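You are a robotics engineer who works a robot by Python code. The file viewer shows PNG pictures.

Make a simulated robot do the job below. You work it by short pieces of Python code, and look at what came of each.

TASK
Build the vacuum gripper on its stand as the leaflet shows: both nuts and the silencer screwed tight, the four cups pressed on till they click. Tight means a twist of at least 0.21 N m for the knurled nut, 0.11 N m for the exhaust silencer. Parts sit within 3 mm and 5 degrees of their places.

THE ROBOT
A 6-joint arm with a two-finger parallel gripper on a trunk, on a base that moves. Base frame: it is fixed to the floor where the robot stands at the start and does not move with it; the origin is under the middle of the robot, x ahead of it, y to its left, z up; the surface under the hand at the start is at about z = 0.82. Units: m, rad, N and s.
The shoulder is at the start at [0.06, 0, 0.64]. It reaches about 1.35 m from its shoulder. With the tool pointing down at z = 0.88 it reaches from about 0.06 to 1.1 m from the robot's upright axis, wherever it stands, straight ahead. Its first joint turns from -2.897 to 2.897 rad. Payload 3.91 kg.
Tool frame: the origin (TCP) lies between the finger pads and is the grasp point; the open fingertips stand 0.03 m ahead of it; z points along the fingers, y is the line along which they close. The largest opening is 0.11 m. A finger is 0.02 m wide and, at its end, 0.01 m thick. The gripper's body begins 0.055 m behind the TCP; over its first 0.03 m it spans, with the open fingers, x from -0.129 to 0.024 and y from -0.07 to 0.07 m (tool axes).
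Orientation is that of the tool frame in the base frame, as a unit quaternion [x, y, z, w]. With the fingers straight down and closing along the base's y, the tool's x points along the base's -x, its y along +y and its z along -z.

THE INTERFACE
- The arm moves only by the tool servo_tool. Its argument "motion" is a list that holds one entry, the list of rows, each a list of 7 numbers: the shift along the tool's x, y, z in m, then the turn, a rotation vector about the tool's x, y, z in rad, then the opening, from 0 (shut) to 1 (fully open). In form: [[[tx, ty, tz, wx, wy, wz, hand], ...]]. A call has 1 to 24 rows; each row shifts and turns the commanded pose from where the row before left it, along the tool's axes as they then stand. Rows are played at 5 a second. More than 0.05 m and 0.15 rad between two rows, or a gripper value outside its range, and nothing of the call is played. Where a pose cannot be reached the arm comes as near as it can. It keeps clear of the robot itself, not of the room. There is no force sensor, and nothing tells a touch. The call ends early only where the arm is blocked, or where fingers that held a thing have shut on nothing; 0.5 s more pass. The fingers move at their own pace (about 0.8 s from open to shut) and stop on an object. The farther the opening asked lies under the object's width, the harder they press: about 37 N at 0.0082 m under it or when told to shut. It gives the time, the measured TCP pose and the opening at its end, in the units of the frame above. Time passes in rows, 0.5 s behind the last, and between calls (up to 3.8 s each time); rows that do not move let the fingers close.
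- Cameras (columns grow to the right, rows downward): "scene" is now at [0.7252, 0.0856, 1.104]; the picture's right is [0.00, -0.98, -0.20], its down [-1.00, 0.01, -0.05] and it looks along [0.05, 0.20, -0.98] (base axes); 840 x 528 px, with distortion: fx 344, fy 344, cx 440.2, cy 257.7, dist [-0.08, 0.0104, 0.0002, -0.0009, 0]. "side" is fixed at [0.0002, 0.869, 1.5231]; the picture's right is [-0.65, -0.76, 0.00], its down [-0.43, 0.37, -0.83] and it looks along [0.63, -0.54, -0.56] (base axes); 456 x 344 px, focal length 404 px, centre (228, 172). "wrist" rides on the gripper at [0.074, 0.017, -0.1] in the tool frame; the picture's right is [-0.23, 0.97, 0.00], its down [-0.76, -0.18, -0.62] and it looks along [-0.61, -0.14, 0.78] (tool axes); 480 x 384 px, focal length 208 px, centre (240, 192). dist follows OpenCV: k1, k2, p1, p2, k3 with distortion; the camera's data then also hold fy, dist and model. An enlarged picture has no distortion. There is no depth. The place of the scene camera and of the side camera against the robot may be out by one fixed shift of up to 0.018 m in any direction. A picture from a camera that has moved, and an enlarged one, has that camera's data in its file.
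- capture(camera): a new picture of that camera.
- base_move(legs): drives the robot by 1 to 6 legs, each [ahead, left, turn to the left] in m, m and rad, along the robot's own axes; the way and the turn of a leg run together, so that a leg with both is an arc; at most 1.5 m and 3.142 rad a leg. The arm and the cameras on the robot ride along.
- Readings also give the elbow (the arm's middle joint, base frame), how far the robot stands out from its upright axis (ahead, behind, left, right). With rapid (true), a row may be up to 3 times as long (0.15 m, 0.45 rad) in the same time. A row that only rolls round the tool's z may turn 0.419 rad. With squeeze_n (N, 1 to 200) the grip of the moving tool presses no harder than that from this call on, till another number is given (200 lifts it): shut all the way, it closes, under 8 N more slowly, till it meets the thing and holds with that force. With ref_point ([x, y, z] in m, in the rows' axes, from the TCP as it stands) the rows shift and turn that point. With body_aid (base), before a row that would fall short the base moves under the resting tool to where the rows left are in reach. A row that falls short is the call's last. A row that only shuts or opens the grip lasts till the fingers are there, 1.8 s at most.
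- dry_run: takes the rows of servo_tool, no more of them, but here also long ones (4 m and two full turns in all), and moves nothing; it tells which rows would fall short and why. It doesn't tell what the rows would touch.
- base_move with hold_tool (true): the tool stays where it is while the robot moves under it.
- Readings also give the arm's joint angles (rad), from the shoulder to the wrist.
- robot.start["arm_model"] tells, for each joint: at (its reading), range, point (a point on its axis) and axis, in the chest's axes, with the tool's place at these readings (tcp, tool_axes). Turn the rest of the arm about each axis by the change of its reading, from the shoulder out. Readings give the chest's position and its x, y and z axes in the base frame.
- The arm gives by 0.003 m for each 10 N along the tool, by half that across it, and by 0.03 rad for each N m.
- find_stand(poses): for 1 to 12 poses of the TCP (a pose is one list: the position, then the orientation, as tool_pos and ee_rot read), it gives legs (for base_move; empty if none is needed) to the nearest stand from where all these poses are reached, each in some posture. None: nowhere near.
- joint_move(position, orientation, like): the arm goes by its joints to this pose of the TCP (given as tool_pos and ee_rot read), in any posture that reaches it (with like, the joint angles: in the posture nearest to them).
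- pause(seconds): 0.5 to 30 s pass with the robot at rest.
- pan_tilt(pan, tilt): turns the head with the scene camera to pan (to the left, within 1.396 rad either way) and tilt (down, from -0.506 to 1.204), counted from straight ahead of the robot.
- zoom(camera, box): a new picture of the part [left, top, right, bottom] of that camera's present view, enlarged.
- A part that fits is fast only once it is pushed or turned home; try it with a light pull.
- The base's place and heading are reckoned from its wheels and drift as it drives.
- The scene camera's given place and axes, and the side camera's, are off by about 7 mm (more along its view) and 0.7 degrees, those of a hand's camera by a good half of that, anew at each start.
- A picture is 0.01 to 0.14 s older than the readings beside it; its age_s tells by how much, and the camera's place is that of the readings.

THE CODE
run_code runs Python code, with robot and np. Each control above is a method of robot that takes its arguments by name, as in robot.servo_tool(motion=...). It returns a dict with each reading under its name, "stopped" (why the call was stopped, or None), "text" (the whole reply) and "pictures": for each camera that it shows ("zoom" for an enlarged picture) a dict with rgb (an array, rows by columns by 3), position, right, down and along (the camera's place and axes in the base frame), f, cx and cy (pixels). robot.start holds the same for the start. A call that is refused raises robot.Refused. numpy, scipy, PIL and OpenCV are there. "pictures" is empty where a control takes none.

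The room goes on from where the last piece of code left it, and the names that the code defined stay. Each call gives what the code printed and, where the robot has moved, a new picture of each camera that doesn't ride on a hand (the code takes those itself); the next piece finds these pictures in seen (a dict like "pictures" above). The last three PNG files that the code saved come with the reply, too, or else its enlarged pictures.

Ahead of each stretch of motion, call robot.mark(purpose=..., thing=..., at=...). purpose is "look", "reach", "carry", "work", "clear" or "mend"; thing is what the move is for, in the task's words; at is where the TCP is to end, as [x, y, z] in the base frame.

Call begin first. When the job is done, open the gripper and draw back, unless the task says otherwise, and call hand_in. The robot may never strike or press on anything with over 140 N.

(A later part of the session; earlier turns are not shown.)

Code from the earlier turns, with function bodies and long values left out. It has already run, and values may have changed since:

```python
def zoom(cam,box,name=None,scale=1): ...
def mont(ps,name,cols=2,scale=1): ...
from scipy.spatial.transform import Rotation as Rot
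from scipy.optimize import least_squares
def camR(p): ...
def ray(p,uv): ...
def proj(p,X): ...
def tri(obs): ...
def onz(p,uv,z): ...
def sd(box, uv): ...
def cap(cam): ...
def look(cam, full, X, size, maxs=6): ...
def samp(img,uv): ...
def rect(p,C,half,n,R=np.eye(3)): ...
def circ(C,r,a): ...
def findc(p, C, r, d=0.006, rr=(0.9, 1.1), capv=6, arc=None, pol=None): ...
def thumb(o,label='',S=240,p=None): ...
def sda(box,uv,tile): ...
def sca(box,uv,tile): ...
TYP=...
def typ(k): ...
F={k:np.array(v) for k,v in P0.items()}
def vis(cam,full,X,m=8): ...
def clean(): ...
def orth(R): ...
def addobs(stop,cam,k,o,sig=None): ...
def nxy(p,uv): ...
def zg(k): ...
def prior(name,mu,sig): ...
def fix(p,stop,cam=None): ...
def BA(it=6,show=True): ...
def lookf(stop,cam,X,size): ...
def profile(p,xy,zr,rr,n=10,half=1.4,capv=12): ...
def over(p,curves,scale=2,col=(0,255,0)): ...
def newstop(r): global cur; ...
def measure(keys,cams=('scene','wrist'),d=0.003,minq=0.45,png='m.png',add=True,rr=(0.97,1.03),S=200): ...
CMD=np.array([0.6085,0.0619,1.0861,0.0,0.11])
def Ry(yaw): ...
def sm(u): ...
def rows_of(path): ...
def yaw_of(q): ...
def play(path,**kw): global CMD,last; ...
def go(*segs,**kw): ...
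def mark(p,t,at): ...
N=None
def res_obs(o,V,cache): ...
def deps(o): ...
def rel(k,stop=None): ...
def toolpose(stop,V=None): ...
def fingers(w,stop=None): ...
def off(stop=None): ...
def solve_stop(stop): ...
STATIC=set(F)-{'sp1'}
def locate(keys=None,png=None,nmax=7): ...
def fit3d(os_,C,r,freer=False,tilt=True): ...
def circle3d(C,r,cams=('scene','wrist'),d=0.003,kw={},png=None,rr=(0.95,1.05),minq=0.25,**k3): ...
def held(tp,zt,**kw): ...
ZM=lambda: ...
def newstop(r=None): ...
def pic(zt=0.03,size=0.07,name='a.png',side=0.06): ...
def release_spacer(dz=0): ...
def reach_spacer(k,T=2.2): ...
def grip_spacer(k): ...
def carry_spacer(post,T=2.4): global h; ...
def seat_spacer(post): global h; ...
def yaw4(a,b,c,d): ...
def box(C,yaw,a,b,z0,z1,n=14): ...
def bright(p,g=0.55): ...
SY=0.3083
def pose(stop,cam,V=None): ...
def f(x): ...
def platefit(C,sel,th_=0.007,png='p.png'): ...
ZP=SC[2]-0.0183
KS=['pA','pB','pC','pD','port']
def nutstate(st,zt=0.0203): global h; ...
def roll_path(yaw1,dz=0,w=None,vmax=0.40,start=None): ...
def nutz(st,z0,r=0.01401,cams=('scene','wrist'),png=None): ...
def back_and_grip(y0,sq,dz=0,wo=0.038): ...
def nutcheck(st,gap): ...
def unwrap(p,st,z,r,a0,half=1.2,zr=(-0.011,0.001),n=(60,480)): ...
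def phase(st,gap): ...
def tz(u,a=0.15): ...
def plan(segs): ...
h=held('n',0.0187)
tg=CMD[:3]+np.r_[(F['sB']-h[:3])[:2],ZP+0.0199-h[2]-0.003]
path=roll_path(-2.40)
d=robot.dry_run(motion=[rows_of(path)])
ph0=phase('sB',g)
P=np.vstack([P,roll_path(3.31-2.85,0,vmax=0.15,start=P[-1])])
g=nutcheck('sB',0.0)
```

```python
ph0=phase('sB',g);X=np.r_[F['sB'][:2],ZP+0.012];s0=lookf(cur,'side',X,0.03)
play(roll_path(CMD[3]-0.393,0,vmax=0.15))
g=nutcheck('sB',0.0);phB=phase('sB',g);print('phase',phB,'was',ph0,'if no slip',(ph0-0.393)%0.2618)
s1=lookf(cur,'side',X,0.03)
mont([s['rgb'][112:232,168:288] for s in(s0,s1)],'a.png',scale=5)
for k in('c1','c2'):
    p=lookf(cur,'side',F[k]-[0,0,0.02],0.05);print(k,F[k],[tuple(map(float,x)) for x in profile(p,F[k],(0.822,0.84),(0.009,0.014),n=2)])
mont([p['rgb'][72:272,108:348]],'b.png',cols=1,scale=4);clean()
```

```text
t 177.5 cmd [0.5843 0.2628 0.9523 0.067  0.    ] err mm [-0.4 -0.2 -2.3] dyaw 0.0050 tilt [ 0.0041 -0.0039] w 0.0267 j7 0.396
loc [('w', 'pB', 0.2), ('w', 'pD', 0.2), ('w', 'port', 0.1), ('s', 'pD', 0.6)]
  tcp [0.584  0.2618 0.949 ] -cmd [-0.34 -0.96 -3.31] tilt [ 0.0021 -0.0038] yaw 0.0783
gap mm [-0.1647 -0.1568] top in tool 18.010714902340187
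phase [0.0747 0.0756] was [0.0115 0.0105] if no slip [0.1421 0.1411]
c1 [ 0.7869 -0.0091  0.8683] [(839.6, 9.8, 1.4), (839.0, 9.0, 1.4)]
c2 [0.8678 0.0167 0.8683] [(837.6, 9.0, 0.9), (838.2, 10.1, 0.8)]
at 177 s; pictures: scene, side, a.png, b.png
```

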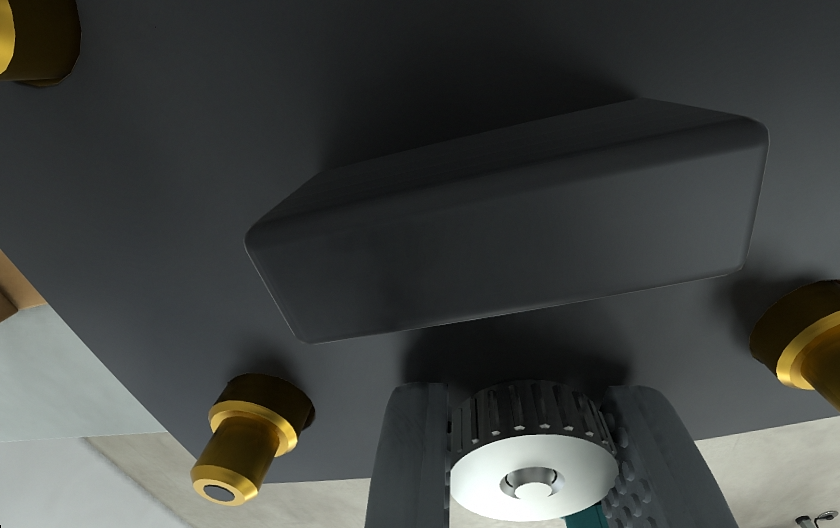

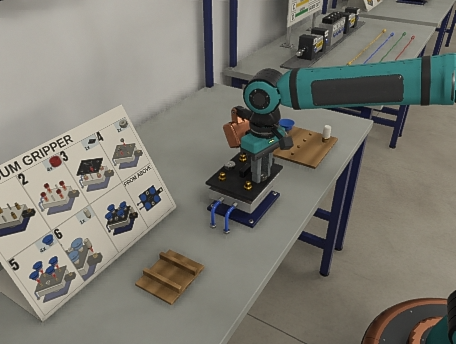

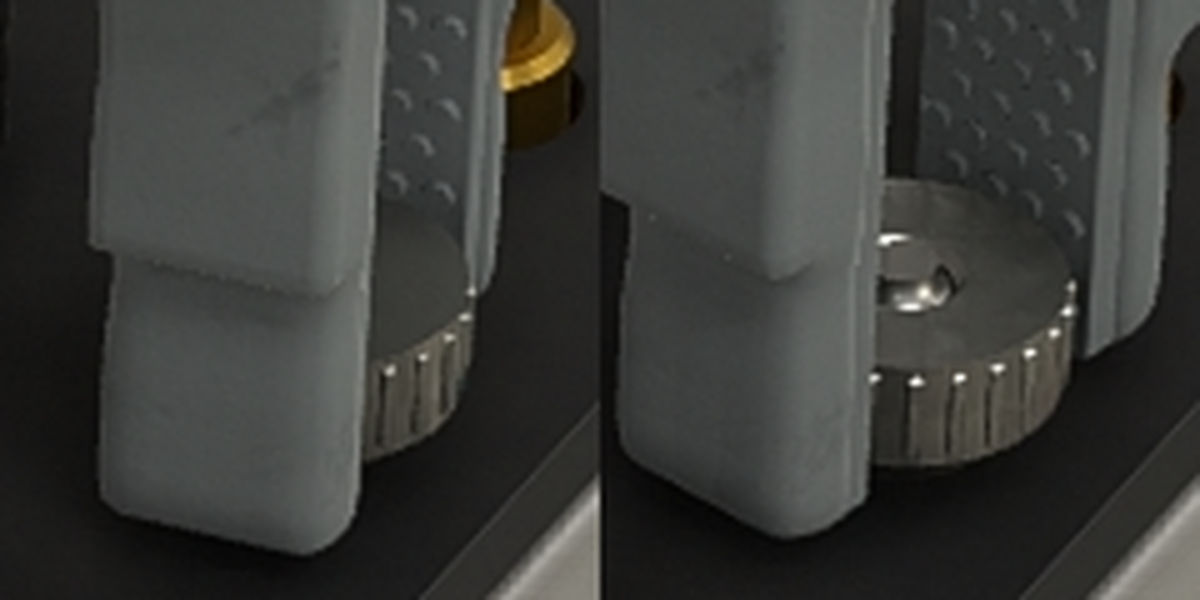

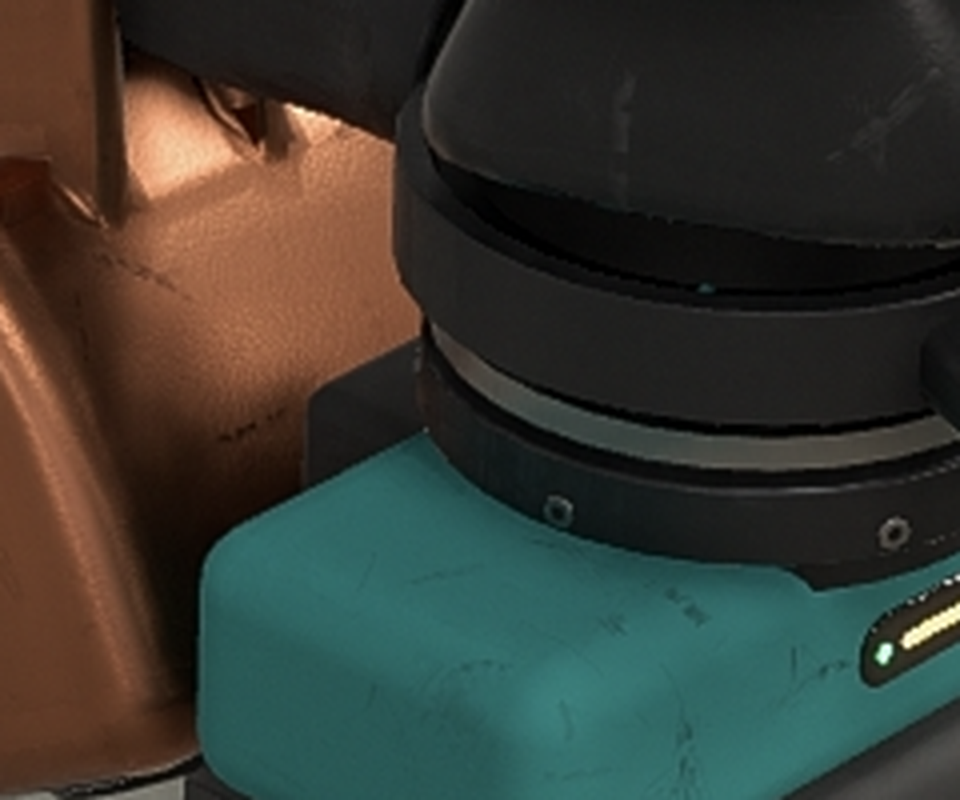

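```python
mark('clear','knurled nut',[CMD[0],CMD[1],0.985])
go(([N,N,N,N,0.040],0.2,0),([N,N,0.985,N,N],0.6,0))
OFF=np.array([0.0005,0.0005,0.0005])
def reach_cup(k,T=2.6):
    tg=F[k]+[0,0,0.015]+OFF;mark('reach','blue suction cup',tg)
    path=plan([([tg[0],tg[1],N,SY,0.069],T,0),([N,N,0.918,N,N],0.9,0.8),([N,N,tg[2],N,N],0.8,0.2)])
    d=robot.dry_run(motion=[rows_of(path)]);assert 'every row' in d['text'],d['text']
    play(path);newstop();locate([c for c in('c1','c2','c3','c4','sil') if c in STATIC]);print(k,'in tool',rel(k)*1e3)
reach_cup('c1');pic(zt=0.02,size=0.1,side=0.08)
```

```text
t 178.9 cmd [0.5843 0.2628 0.985  0.067  0.04  ] err mm [-2.2 -0.9 -3.6] dyaw -0.0009 tilt [ 0.0042 -0.0059] w 0.0399 j7 0.405
t 183.4 cmd [ 0.7874 -0.0086  0.8838  0.3083  0.069 ] err mm [-0.1  0.7 -2.9] dyaw -0.0053 tilt [-0.0026  0.0037] w 0.0698 j7 -0.318
loc [('w', 'c1', 0.1), ('w', 'c3', 0.1)]
  tcp [ 0.7872 -0.009   0.8807] -cmd [-0.17 -0.48 -3.03] tilt [-0.0027  0.0028] yaw 0.3034
c1 in tool [ 0.3006  0.0356 12.4726]
at 183 s; pictures: scene, side, a.png
```

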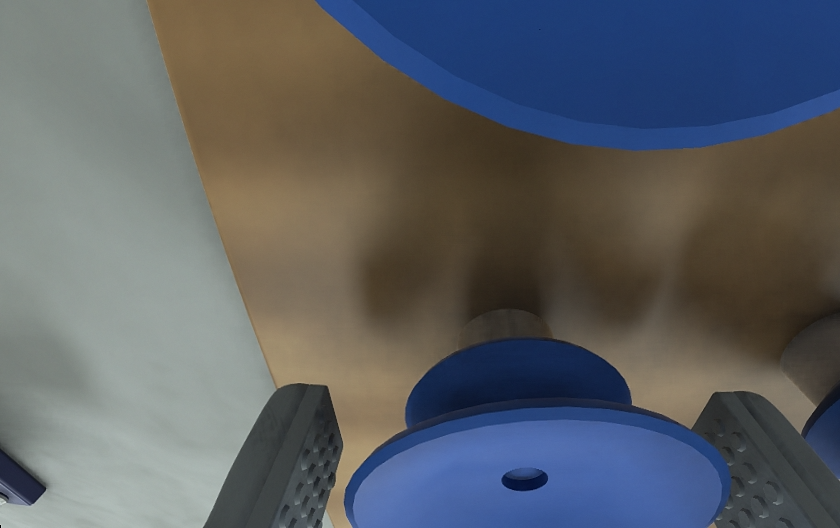

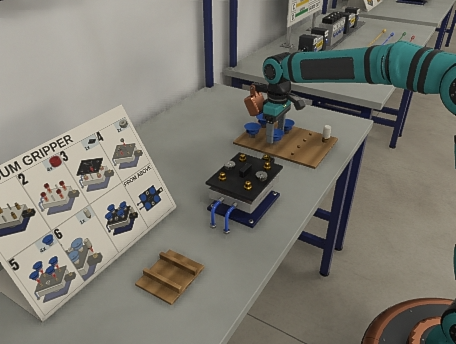

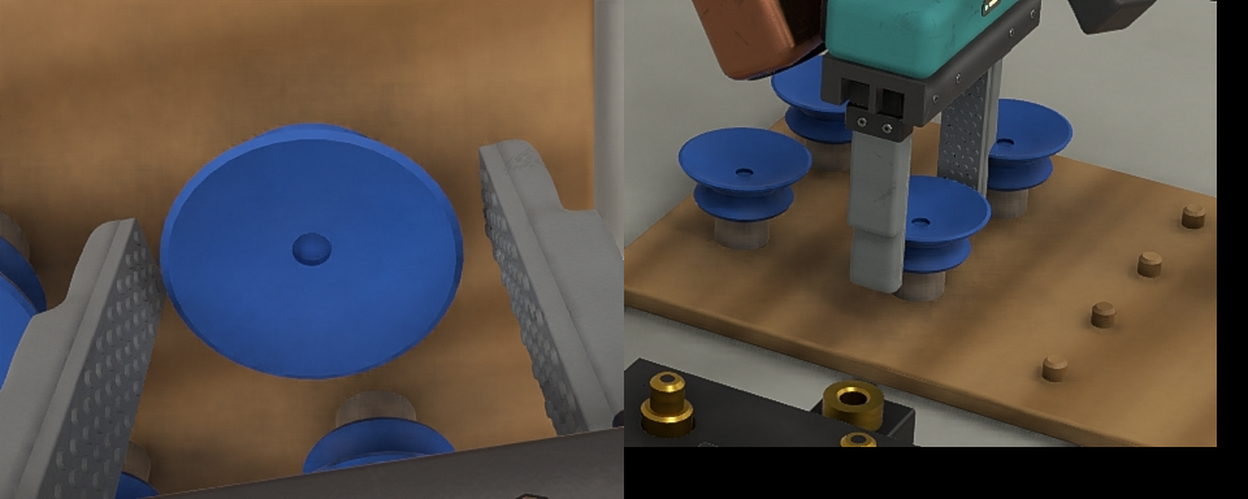

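```python
p=bright(lookf(cur,'scene',F['c1']-[0,0,0.03],0.04));print([tuple(map(float,x)) for x in profile(p,F['c1'],(0.822,0.84),(0.009,0.014),n=2,half=1.1)],[tuple(map(float,x)) for x in profile(p,F['c1'],(0.845,0.856),(0.019,0.024),n=2,half=1.1)])
p=bright(lookf(cur,'side',F['c2']-[0,0,0.03],0.04));print([tuple(map(float,x)) for x in profile(p,F['c2'],(0.822,0.84),(0.009,0.014),n=2)])
h=held('c',0.0125,d=0.002,rr=(0.98,1.02))
STATIC.discard('c1');OFF=off().copy()
go(([N,N,N,N,0.0],0.2,0),squeeze_n=20)
newstop();locate(['c2','c3','c4','sil']);h=held('c',0.0125,d=0.002,rr=(0.98,1.02),png='b.png');pic(zt=0.02,size=0.1,side=0.08)
```

```text
[(829.4, 12.1, 3.0), (837.8, 11.2, 1.3)] [(850.2, 21.9, 4.8), (848.6, 21.2, 4.1)]
[(828.0, 9.6, 2.0), (829.6, 12.1, 1.9)]
held [ 0.7868 -0.0091  0.8683] in tool [ 0.32  0.05 12.42] lean [-0.0007 -0.0007] rms 0.18 [('scene', 0.59), ('wrist', 0.93)]
t 184.9 cmd [ 0.7874 -0.0086  0.8838  0.3083  0.    ] err mm [ 0.3  0.8 -2.9] dyaw -0.0050 tilt [-0.0034 -0.0046] w 0.0564 j7 -0.312
loc [('w', 'c3', 0.1)]
  tcp [ 0.7875 -0.0082  0.8812] -cmd [ 0.11  0.39 -2.59] tilt [-0.0032 -0.0049] yaw 0.3031
held [ 0.7869 -0.0083  0.8689] in tool [ 0.53  0.05 12.31] lean [-0.0025  0.0056] rms 0.23 [('scene', 0.4), ('wrist', 0.82)]
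at 185 s; pictures: scene, side, b.png, a.png
```

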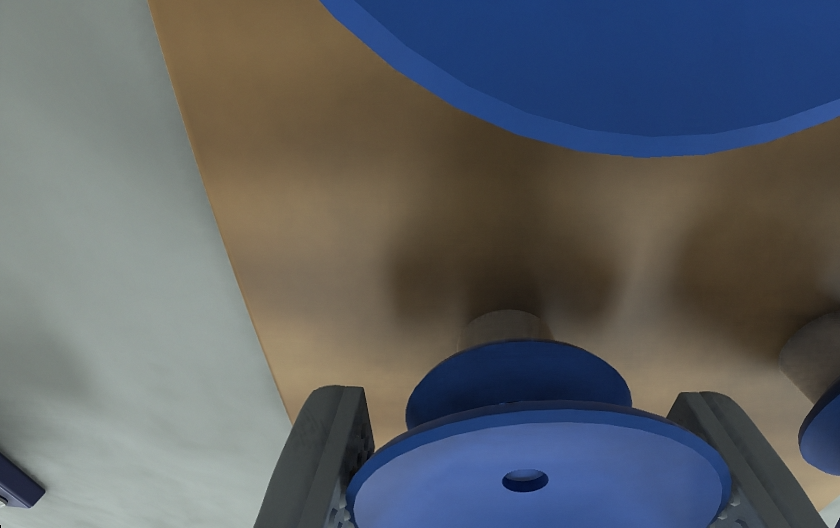

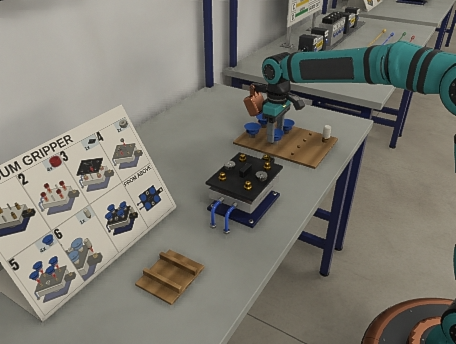

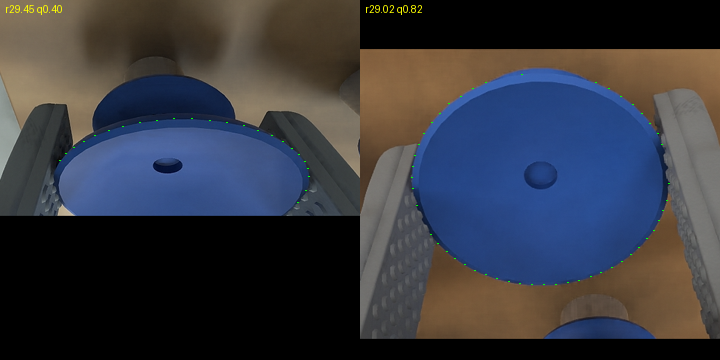

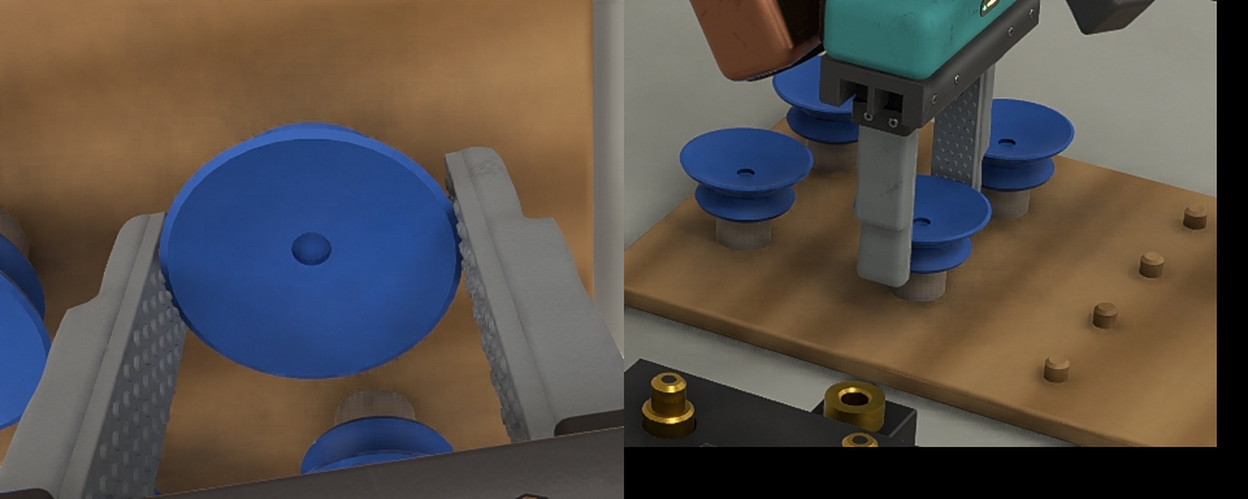

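```python
def cupstate(post,zt=0.0125,keys=None):
    global h,stem
    newstop();locate(keys or [k for k in KS if k in STATIC]);h=held('c',zt,d=0.003,rr=(0.96,1.04))
    n=np.array([h[3],h[4],1]);stem=h[:3]-0.039*n/np.linalg.norm(n)
    for cam in('scene','side'):
        p=bright(lookf(cur,cam,stem,0.035));a0=np.arctan2(*(p['position'][:2]-stem[:2])[::-1])
        o=findc(p,stem,0.012,d=0.0015,rr=(0.995,1.005),arc=(a0-1.1,a0+1.1))
        if o: print('   ',cam,'stem foot - post',((o['C']-F[post])*1e3).round(2),'r %.2f q %.2f'%(o['r']*1e3,o['q']))
    print('   rim-based stem - post top',((stem-F[post])*1e3).round(2));clean()
def carry_cup(post,T=2.8,zt=0.0125):
    hz=F[post][2]+0.039+zt+0.005+OFF[2];tg=F[post]+OFF
    mark('carry','blue suction cup',[tg[0],tg[1],hz-0.016])
    go(([N,N,hz+0.018,N,N],1.2,0),([tg[0],tg[1],N,N,N],T,0.6),([N,N,hz,N,N],0.6,0.3))
    cupstate(post,zt)
OFF=np.array([0.0008,0.0003,0.002])
carry_cup('pD');pic(zt=0.04,size=0.12,side=0.08)
```

```text
t 189.7 cmd [0.5777 0.3145 0.9929 0.3083 0.    ] err mm [ 0.1 -2.1 -4.2] dyaw -0.0050 tilt [-0.004  -0.0006] w 0.0564 j7 0.239
loc [('w', 'pB', 0.2), ('w', 'pC', 0.2), ('w', 'port', 0.2)]
  tcp [0.5782 0.3134 0.9885] -cmd [ 0.53 -1.15 -4.42] tilt [-0.0045 -0.0003] yaw 0.3043
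held [0.5777 0.3133 0.9762] in tool [ 0.5   0.05 12.31] lean [-0.0025  0.0008] rms 0.26 [('scene', 0.47), ('wrist', 0.8)]
    scene stem foot - post [ 0.79 -1.02  2.77] r 11.97 q 1.00
    side stem foot - post [ 0.5  -0.69  2.77] r 11.90 q 0.91
   rim-based stem - post top [ 0.88 -1.    2.77]
at 190 s; pictures: scene, side, a.png
```

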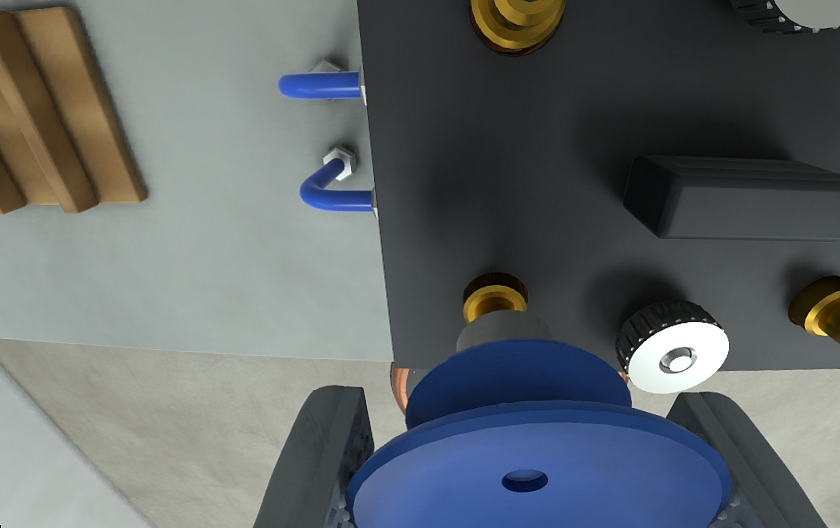

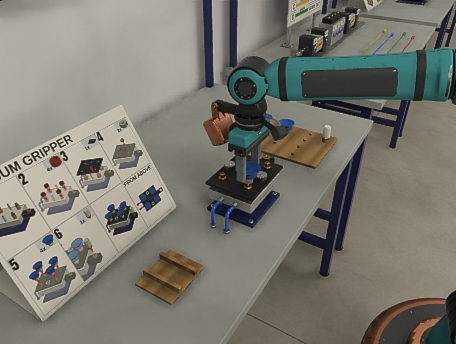

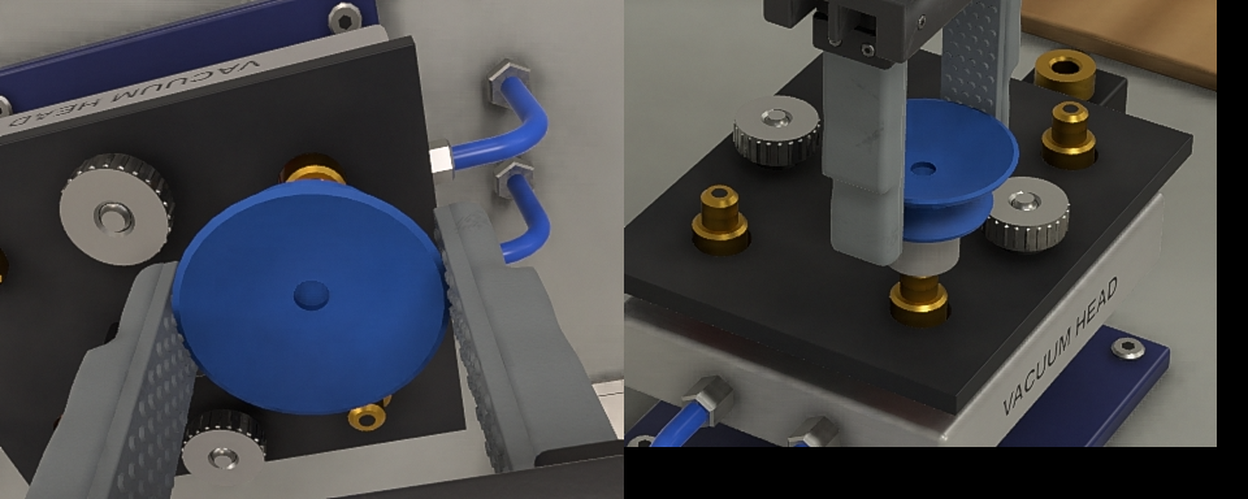

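```python
OFF=off().copy();STATIC.discard('pD')
tg=CMD[:3]+(F['pD']-stem)+[0,0,-0.0113-0.005]
mark('work','blue suction cup',tg)
go(([tg[0],tg[1],N,N,N],0.4,0),([N,N,tg[2],N,N],1.4,0.2),squeeze_n=35)
cupstate('pD');pic(zt=0.04,size=0.12,side=0.06)
```

```text
t 191.5 cmd [0.5768 0.3155 0.9739 0.3083 0.    ] err mm [ 1. -1.  1.] dyaw -0.0053 tilt [0.0056 0.0029] w 0.0555 j7 0.244
loc [('w', 'pB', 0.2), ('w', 'pC', 0.2), ('w', 'port', 0.1)]
  tcp [0.5766 0.3143 0.9756] -cmd [-0.25 -1.27  1.71] tilt [0.0049 0.0002] yaw 0.3041
held [0.576  0.3141 0.9636] in tool [ 0.68  0.08 11.99] lean [-0.0203 -0.0023] rms 0.19 [('wrist', 0.47)]
    scene stem foot - post [ 0.28 -0.01 -9.84] r 11.85 q 0.42
    side stem foot - post [-0.94  0.65 -9.84] r 11.83 q 0.93
   rim-based stem - post top [-0.15 -0.02 -9.84]
at 192 s; pictures: scene, side, a.png
```

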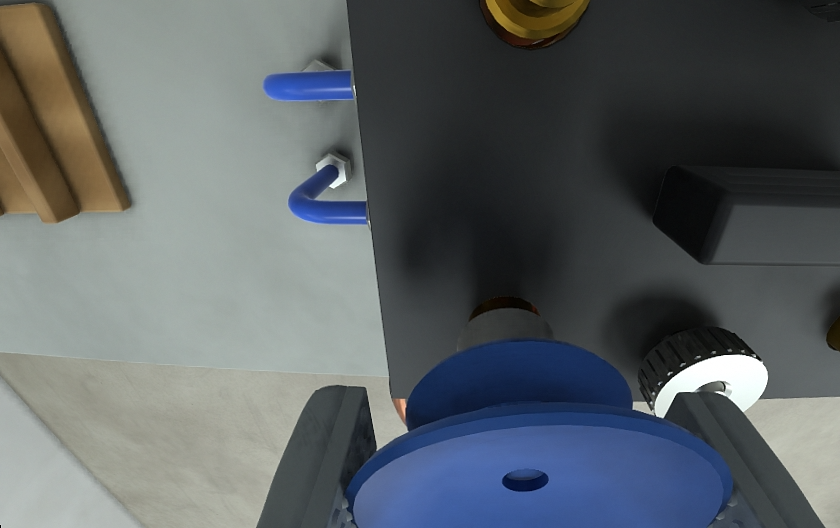

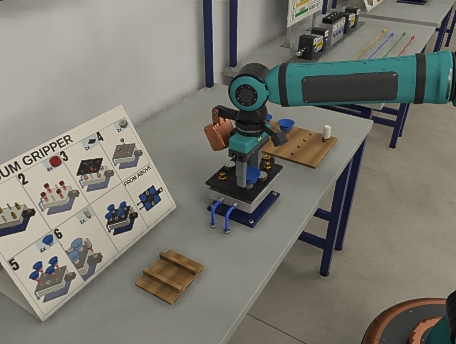

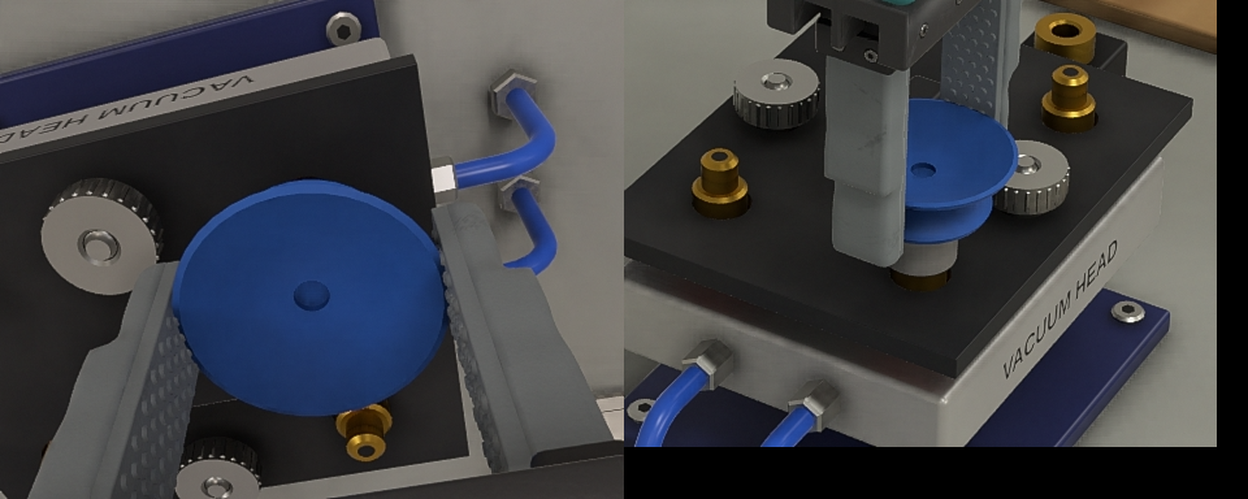

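```python
def axz(p,xy,z,r,arc=True,d=0.003,**kw):
    c=p['position'];a0=np.arctan2(*(c[:2]-xy[:2])[::-1])
    o=findc(p,np.r_[xy[:2],z],r,d=d,rr=(0.995,1.005),arc=(a0-1.2,a0+1.2) if arc else None,**kw)
    if o is None or len(o['xy'])<15: return np.nan,0,0
    D=np.c_[o['xy'],np.ones(len(o['xy']))]@camR(p).T
    s=least_squares(lambda x:(np.linalg.norm(c[:2]+D[:,:2]*((x[0]-c[2])/D[:,2])[:,None]-xy[:2],axis=1)-r)/1e-4,[z],loss='soft_l1',x_scale=1e-3)
    return s.x[0],round(float(o['q']),2),round(float(np.sqrt(np.mean(s.fun**2))/10),2)
def cupz(post,dz=-0.0105,cams=('side','scene')):
    z=F[post][2];out=[]
    for cam in cams:
        p=lookf(cur,cam,F[post]+[0,0,dz+(0.015 if cam=='side' else 0)],0.035)
        for nm,hh,r,arc,kw in (('foot',0,0.012,True,{}),('bellows',0.0208,0.0219,True,{}),('rim',0.039,0.029,False,TYP['c']['kw']))[:3 if cam=='side' else 1]:
            zz,q,e=axz(bright(p) if nm=='foot' else p,F[post],z+dz+hh,r,arc,**kw);out.append('%s %s %.2f (q%.2f e%.2f)'%(cam,nm,(zz-hh-z)*1e3,q,e))
    print('   ',post,' | '.join(out));clean()
cupz('pD')
p=lookf(cur,'side',F['pC'],0.035);print('shoulder',(axz(p,F['pC'],F['pC'][2]-0.0113,0.0078,d=0.001)[0]-F['pC'][2])*1e3)
p=lookf(cur,'wrist',F['pB'],0.035);print('shoulder',(axz(p,F['pB'],F['pB'][2]-0.0113,0.0078,d=0.0005)[0]-F['pB'][2])*1e3)
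p=lookf(cur,'side',F['pD']-[0,0,0.01],0.03);sA0=p
mont([bright(p,0.7)['rgb'][112:232,168:288]],'a.png',cols=1,scale=6);clean()
```

```text
pD side foot -10.51 (q0.89 e0.09) | side bellows -11.79 (q0.63 e0.23) | side rim -10.82 (q0.48 e0.74) | scene foot -10.06 (q0.95 e0.03)
shoulder -10.873872058524414
shoulder -10.90894876388715
at 192 s; pictures: a.png
```

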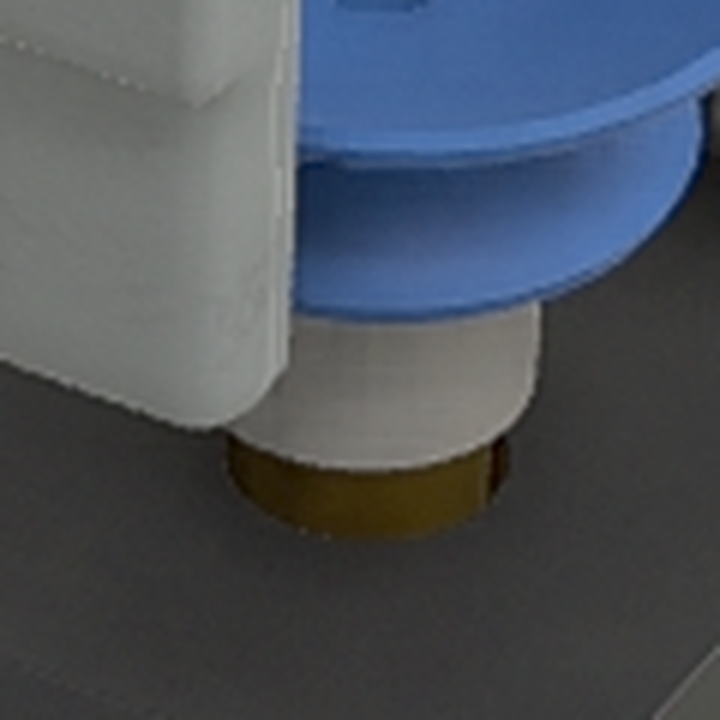

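```python
mark('work','blue suction cup',CMD[:3]-[0,0,0.005])
go(([N,N,CMD[2]-0.005,N,N],0.6,0))
cupstate('pD',0.0118);cupz('pD')
p=lookf(cur,'side',F['pD']-[0,0,0.01],0.03);sA1=p
mont([bright(q,0.7)['rgb'][112:232,168:288] for q in(sA0,sA1)],'a.png',cols=2,scale=6);clean()
```

```text
t 192.3 cmd [0.5768 0.3155 0.9689 0.3083 0.    ] err mm [ 0.9 -1.1  6. ] dyaw -0.0053 tilt [0.0056 0.0029] w 0.0555 j7 0.244
loc [('w', 'pB', 0.2), ('w', 'pC', 0.2), ('w', 'port', 0.2)]
  tcp [0.5765 0.3142 0.9748] -cmd [-0.35 -1.35  5.88] tilt [0.0076 0.002 ] yaw 0.3041
held [0.5759 0.3141 0.9628] in tool [ 0.71  0.09 11.94] lean [-0.0217 -0.0039] rms 0.21 [('wrist', 0.45)]
    scene stem foot - post [  0.14   0.09 -10.63] r 12.01 q 0.69
    side stem foot - post [ -0.72   0.48 -10.63] r 11.94 q 0.93
   rim-based stem - post top [ -0.2    0.   -10.63]
    pD side foot -11.22 (q0.91 e0.11) | side bellows -12.46 (q0.55 e0.26) | side rim -11.85 (q0.45 e0.68) | scene foot -10.88 (q0.91 e0.03)
at 192 s; pictures: scene, side, a.png
```

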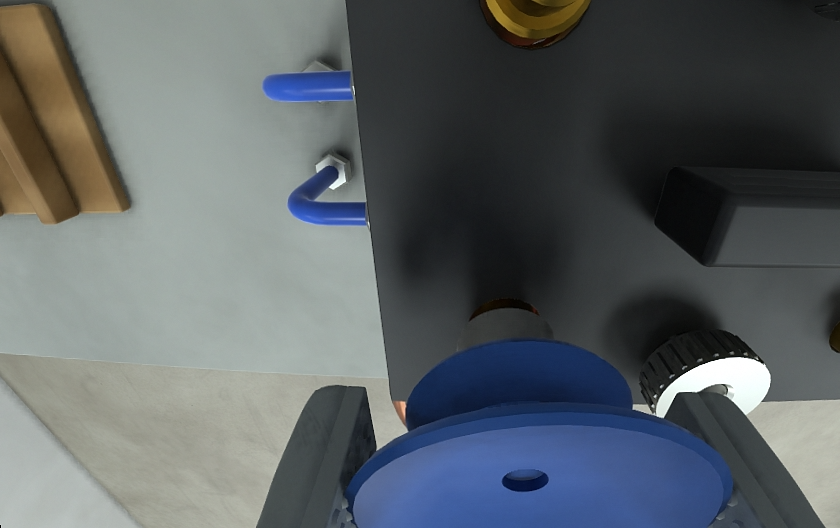

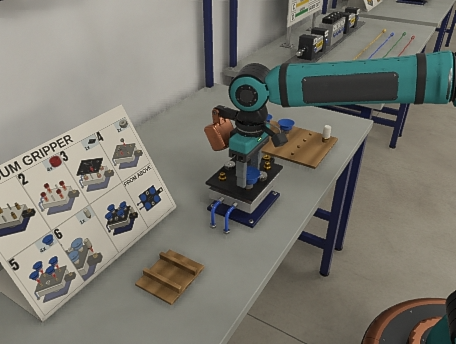

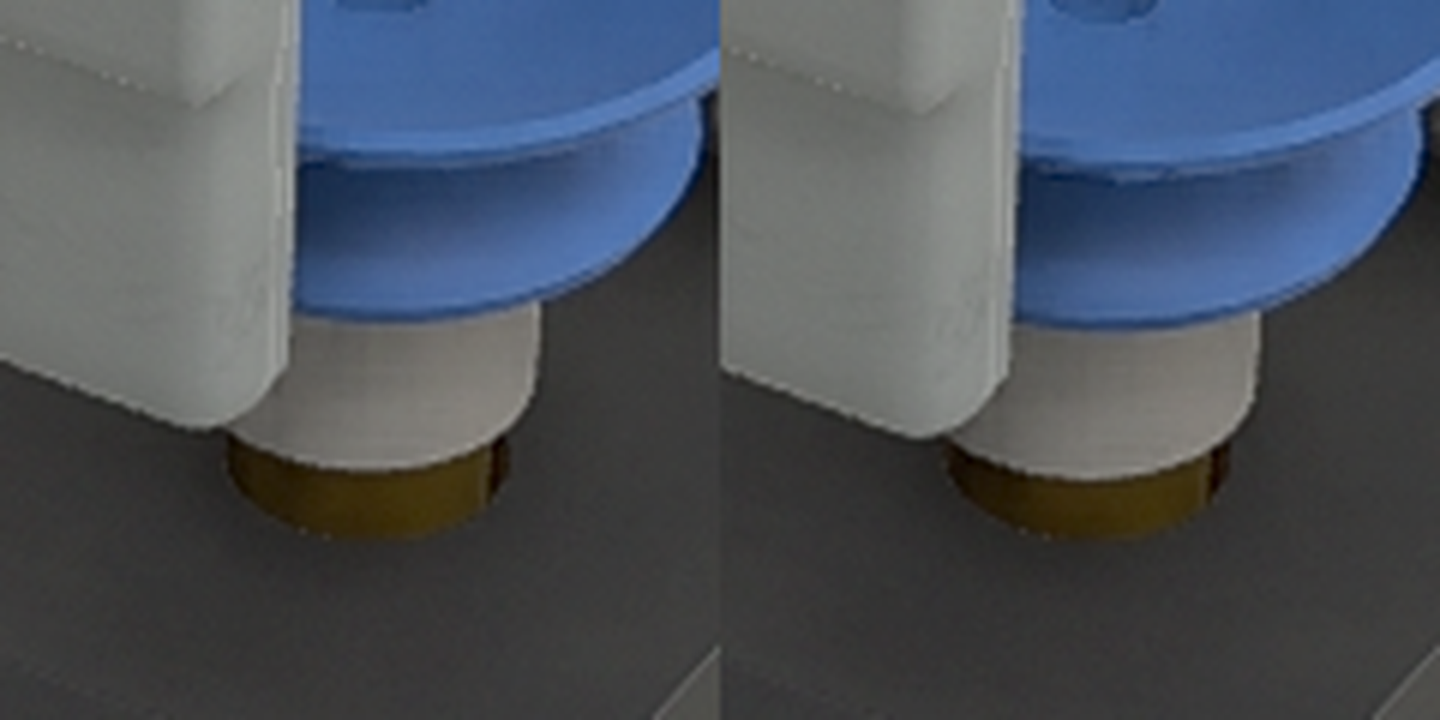

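```python
mark('work','blue suction cup',[CMD[0],CMD[1],0.983])
go(([N,N,0.977,N,N],0.4,0))
go(([N,N,N,N,N],0.2,0),([N,N,0.983,N,N],0.6,0),squeeze_n=6)
cupstate('pD',0.013);cupz('pD',-0.011);pic(zt=0.04,size=0.12,side=0.06)
```

```text
t 193.0 cmd [0.5768 0.3155 0.977  0.3083 0.    ] err mm [ 1.1 -1.  -2.1] dyaw -0.0050 tilt [0.002  0.0003] w 0.0555 j7 0.244
t 194.0 cmd [0.5768 0.3155 0.983  0.3083 0.    ] err mm [-0.5  0.4 -6.5] dyaw -0.0050 tilt [ 0.0003 -0.002 ] w 0.0568 j7 0.248
loc [('w', 'pB', 0.2), ('w', 'pC', 0.2), ('w', 'port', 0.1)]
  tcp [0.5759 0.3152 0.9758] -cmd [-0.89 -0.35 -7.24] tilt [ 0.0012 -0.0024] yaw 0.3039
held [0.575  0.3151 0.9635] in tool [ 0.95  0.22 12.28] lean [-0.0218  0.0077] rms 0.20 [('wrist', 0.36)]
    scene stem foot - post [ 0.3   0.3  -9.95] r 12.03 q 0.85
    side stem foot - post [-1.45  1.25 -9.95] r 11.70 q 0.93
   rim-based stem - post top [-1.08  0.54 -9.95]
    pD side foot -11.11 (q0.91 e0.08) | side bellows -12.03 (q0.55 e0.69) | side rim -11.04 (q0.49 e1.54) | scene foot -10.55 (q0.84 e0.07)
at 194 s; pictures: scene, side, a.png
```

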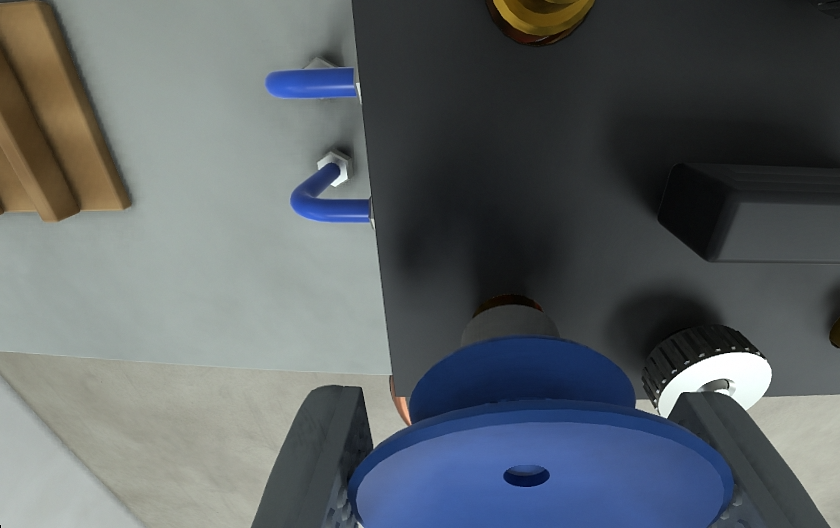

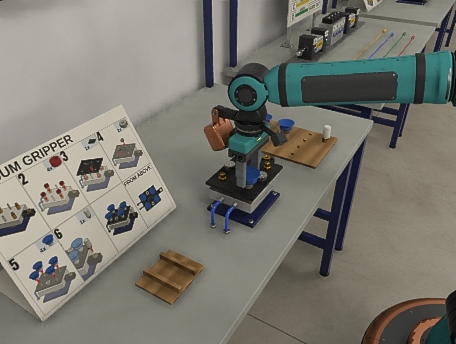

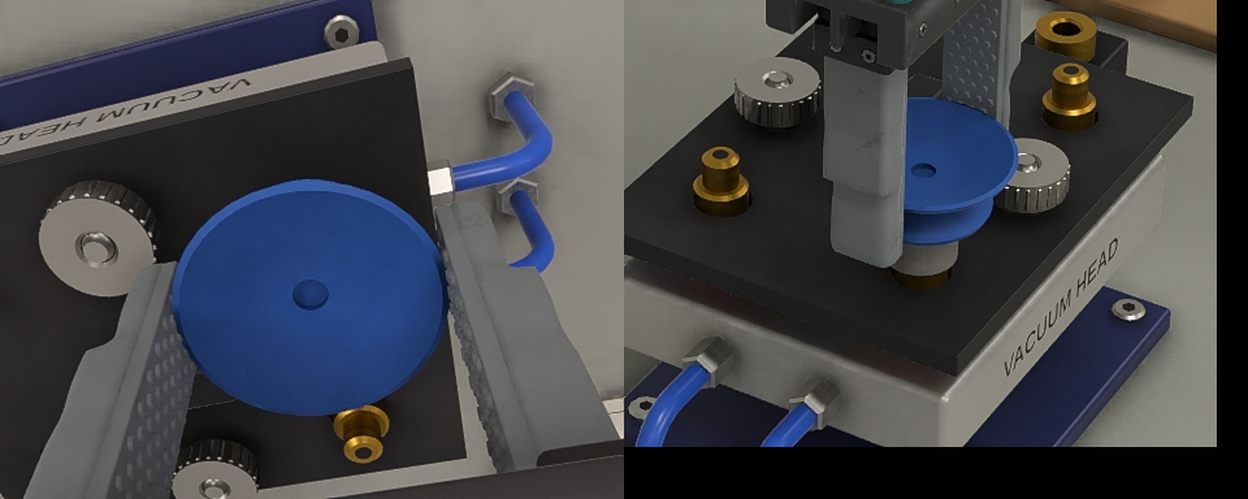

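```python
def cupfree(post,cams=('scene','wrist','side')):
    x,rms,q=circle3d(F[post]+[0,0,0.028],TYP['c']['r'],cams=cams,kw=TYP['c']['kw'],d=0.003,rr=(0.97,1.03),png='b.png')
    print('cup on',post,'rim - post',((x[:3]-F[post])*1e3).round(2),'foot %.2f'%((x[2]-F[post][2]-0.039)*1e3),'lean',x[3:5],round(rms,2),q);return x
def release_cup(post):
    mark('clear','blue suction cup',[CMD[0],CMD[1],1.01])
    go(([N,N,N,N,0.069],0.2,0),([N,N,1.012,N,N],0.6,0),squeeze_n=20)
    newstop();locate([k for k in KS if k in STATIC]+[k for k in STATIC if '@' in k]);return cupfree(post)
x=release_cup('pD');cupz('pD',-0.011,('side',))
```

```text
t 195.5 cmd [0.5768 0.3155 1.012  0.3083 0.069 ] err mm [-1.4  0.5 -2.3] dyaw -0.0050 tilt [0. 0.] w 0.069 j7 0.244
loc [('w', 'pB', 0.2), ('w', 'pC', 0.3), ('w', 'port', 0.2), ('s', 'pB', 0.4)]
  tcp [0.5758 0.3145 1.0095] -cmd [-1.06 -1.08 -2.53] tilt [ 0.0006 -0.0003] yaw 0.3042
cup on pD rim - post [-1.43  1.05 28.4 ] foot -10.60 lean [-0.0446  0.0313] 0.21 [('wrist', 0.44), ('side', 0.48)]
    pD side foot -11.08 (q1.00 e0.10) | side bellows -12.18 (q0.75 e0.20) | side rim -10.78 (q0.47 e1.84)
at 195 s; pictures: scene, side, b.png
```

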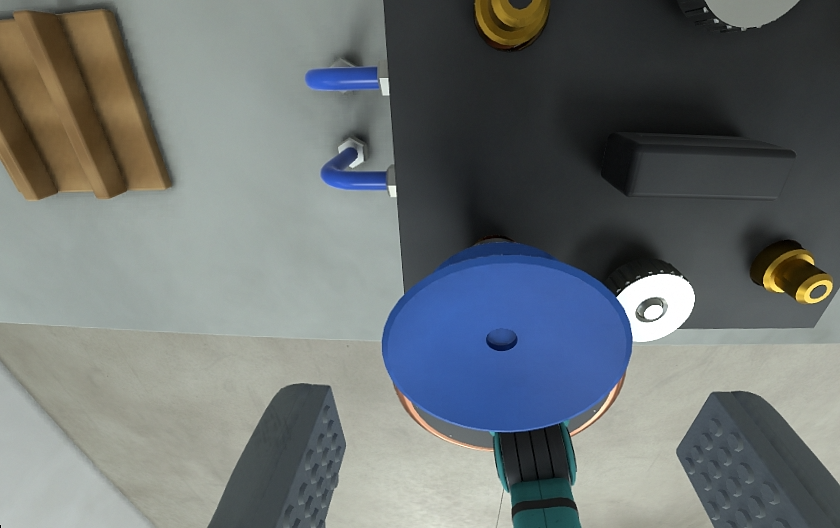

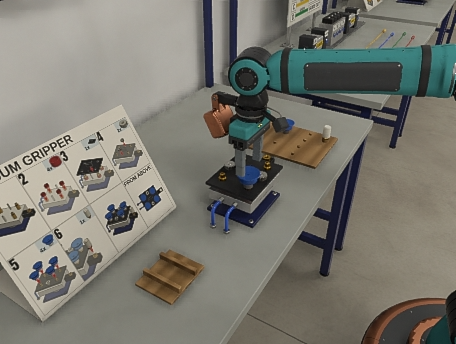

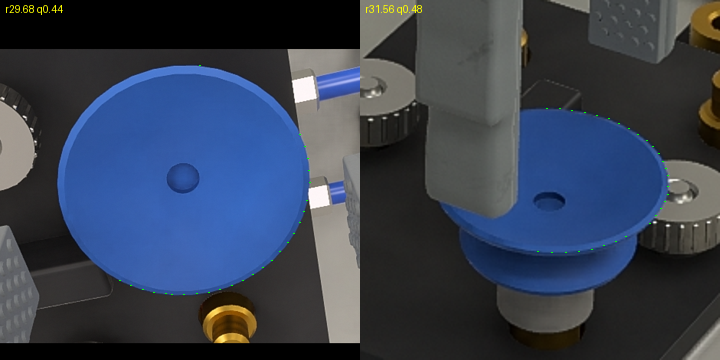

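```python
def tilted(p,x):
    n=np.array([x[3],x[4],1.]);n/=np.linalg.norm(n);ax=np.cross(n,[0,0,1]);Q=Rot.from_rotvec(ax).as_matrix()
    q=dict(p);q['position']=x[:3]+Q@(p['position']-x[:3])
    for k in('right','down','along'): q[k]=Q@p[k]
    return q
def rimfit(x,cams=('scene','wrist','side'),png='b.png',it=3,tp='c',d0=0.003):
    r=TYP[tp]['r'];ps=[lookf(cur,c,x[:3],2*r+0.012) for c in cams];x=np.array(x,float)
    for i in range(it):
        os_=[];th=[]
        for p in ps:
            o=findc(tilted(p,x),x[:3],r,d=d0 if i==0 else 0.0015,rr=(0.96,1.04) if i==0 else(0.98,1.02),**TYP[tp]['kw'])
            if o and o['q']>0.25: th.append(thumb(o,p['cam'],360));o['p']=p;os_.append(o)
        x,rms=fit3d(os_,x[:3],r)
    if png: mont(th,png,cols=3)
    clean();return x,round(rms,2),[(o['p']['cam'],round(float(o['q']),2)) for o in os_]
x,rms,q=rimfit(x);print((x[:3]-F['pD'])*1e3,x[3:5],np.degrees(np.hypot(*x[3:5])),rms,q)
p=lookf(cur,'side',F['pD']-[0,0,0.005],0.03)
mont([bright(p,0.7)['rgb'][72:252,138:318]],'a.png',cols=1,scale=5);clean()
```

```text
[-1.4482  1.0535 28.4177] [-0.0415  0.031 ] 2.966627754067643 0.3 [('scene', 1.0), ('wrist', 0.99), ('side', 0.74)]
at 195 s; pictures: b.png, a.png
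```

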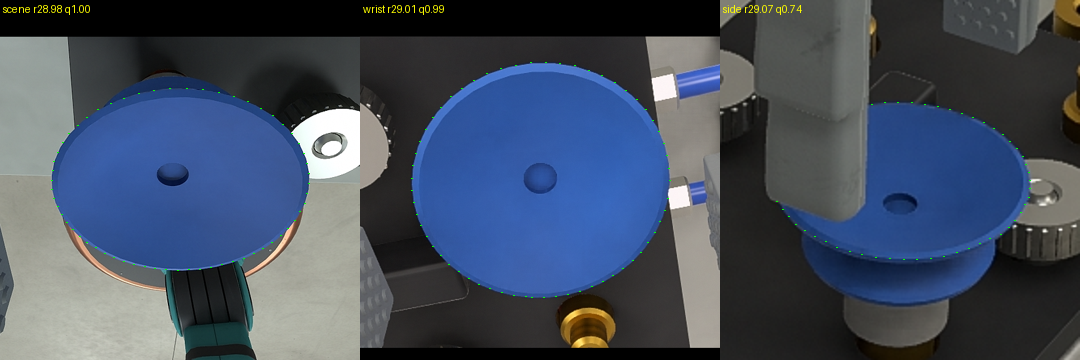

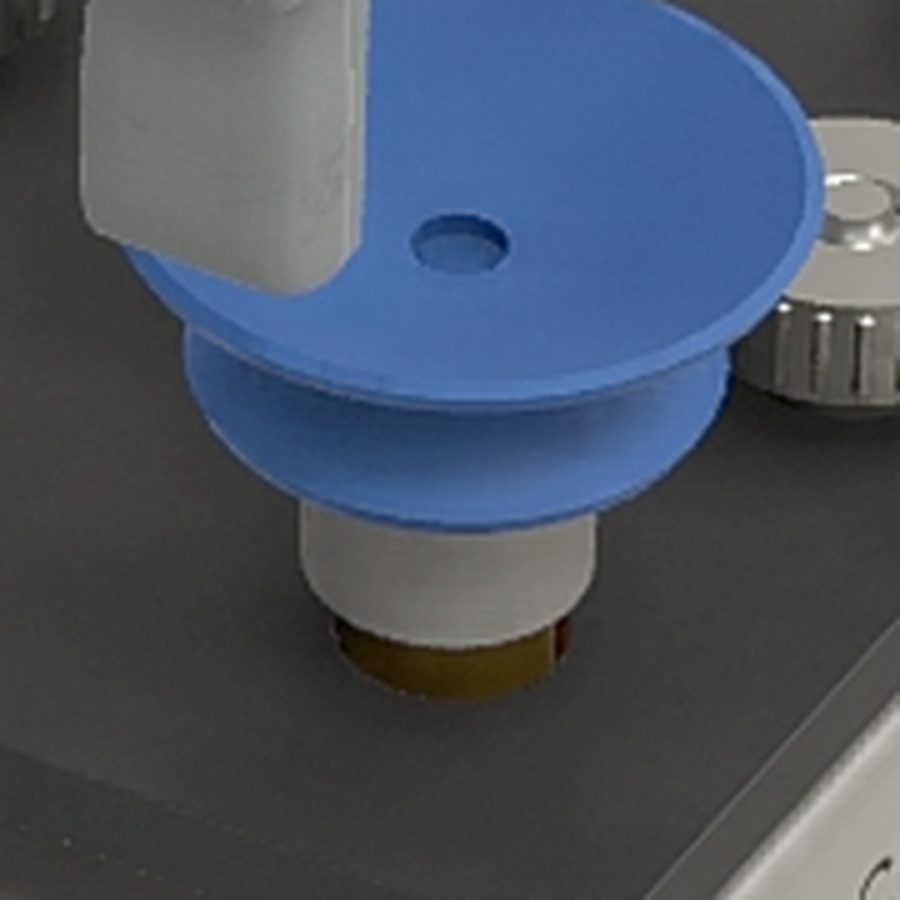

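```python
xD=x.copy()
OFF=np.array([0.0004,0.0006,0.003])
def reach_cup(k,T=2.8):
    tg=F[k]+[0,0,0.0125]+OFF;mark('reach','blue suction cup',tg-OFF)
    path=plan([([tg[0],tg[1],N,SY,0.069],T,0),([N,N,0.922,N,N],1.0,0.9),([N,N,tg[2],N,N],0.8,0.2)])
    d=robot.dry_run(motion=[rows_of(path)]);assert 'every row' in d['text'],d['text']
    play(path);newstop();locate([c for c in('c1','c2','c3','c4','sil') if c in STATIC]);print(k,'in tool',rel(k)*1e3)
reach_cup('c2');pic(zt=0.02,size=0.1,side=0.08)
x,rms,q=rimfit(xD,cams=('side',));print((x[:3]-F['pD'])*1e3,x[3:5],rms,q)
```

```text
t 199.9 cmd [0.8682 0.0173 0.8838 0.3083 0.069 ] err mm [-2.1 -1.5 -2.4] dyaw -0.0050 tilt [0. 0.] w 0.069 j7 -0.286
loc [('w', 'c2', 0.1), ('w', 'c3', 0.1), ('w', 'c4', 0.1), ('s', 'c2', 0.1)]
  tcp [0.8662 0.0151 0.8813] -cmd [-2.01 -2.24 -2.46] tilt [-0.0001 -0.0001] yaw 0.3040
c2 in tool [-2.0291  1.082  13.0388]
[-3.0467  2.6384 29.905 ] [-0.0417  0.0321] 0.17 [('side', 1.0)]
at 200 s; pictures: scene, side, a.png, b.png
```

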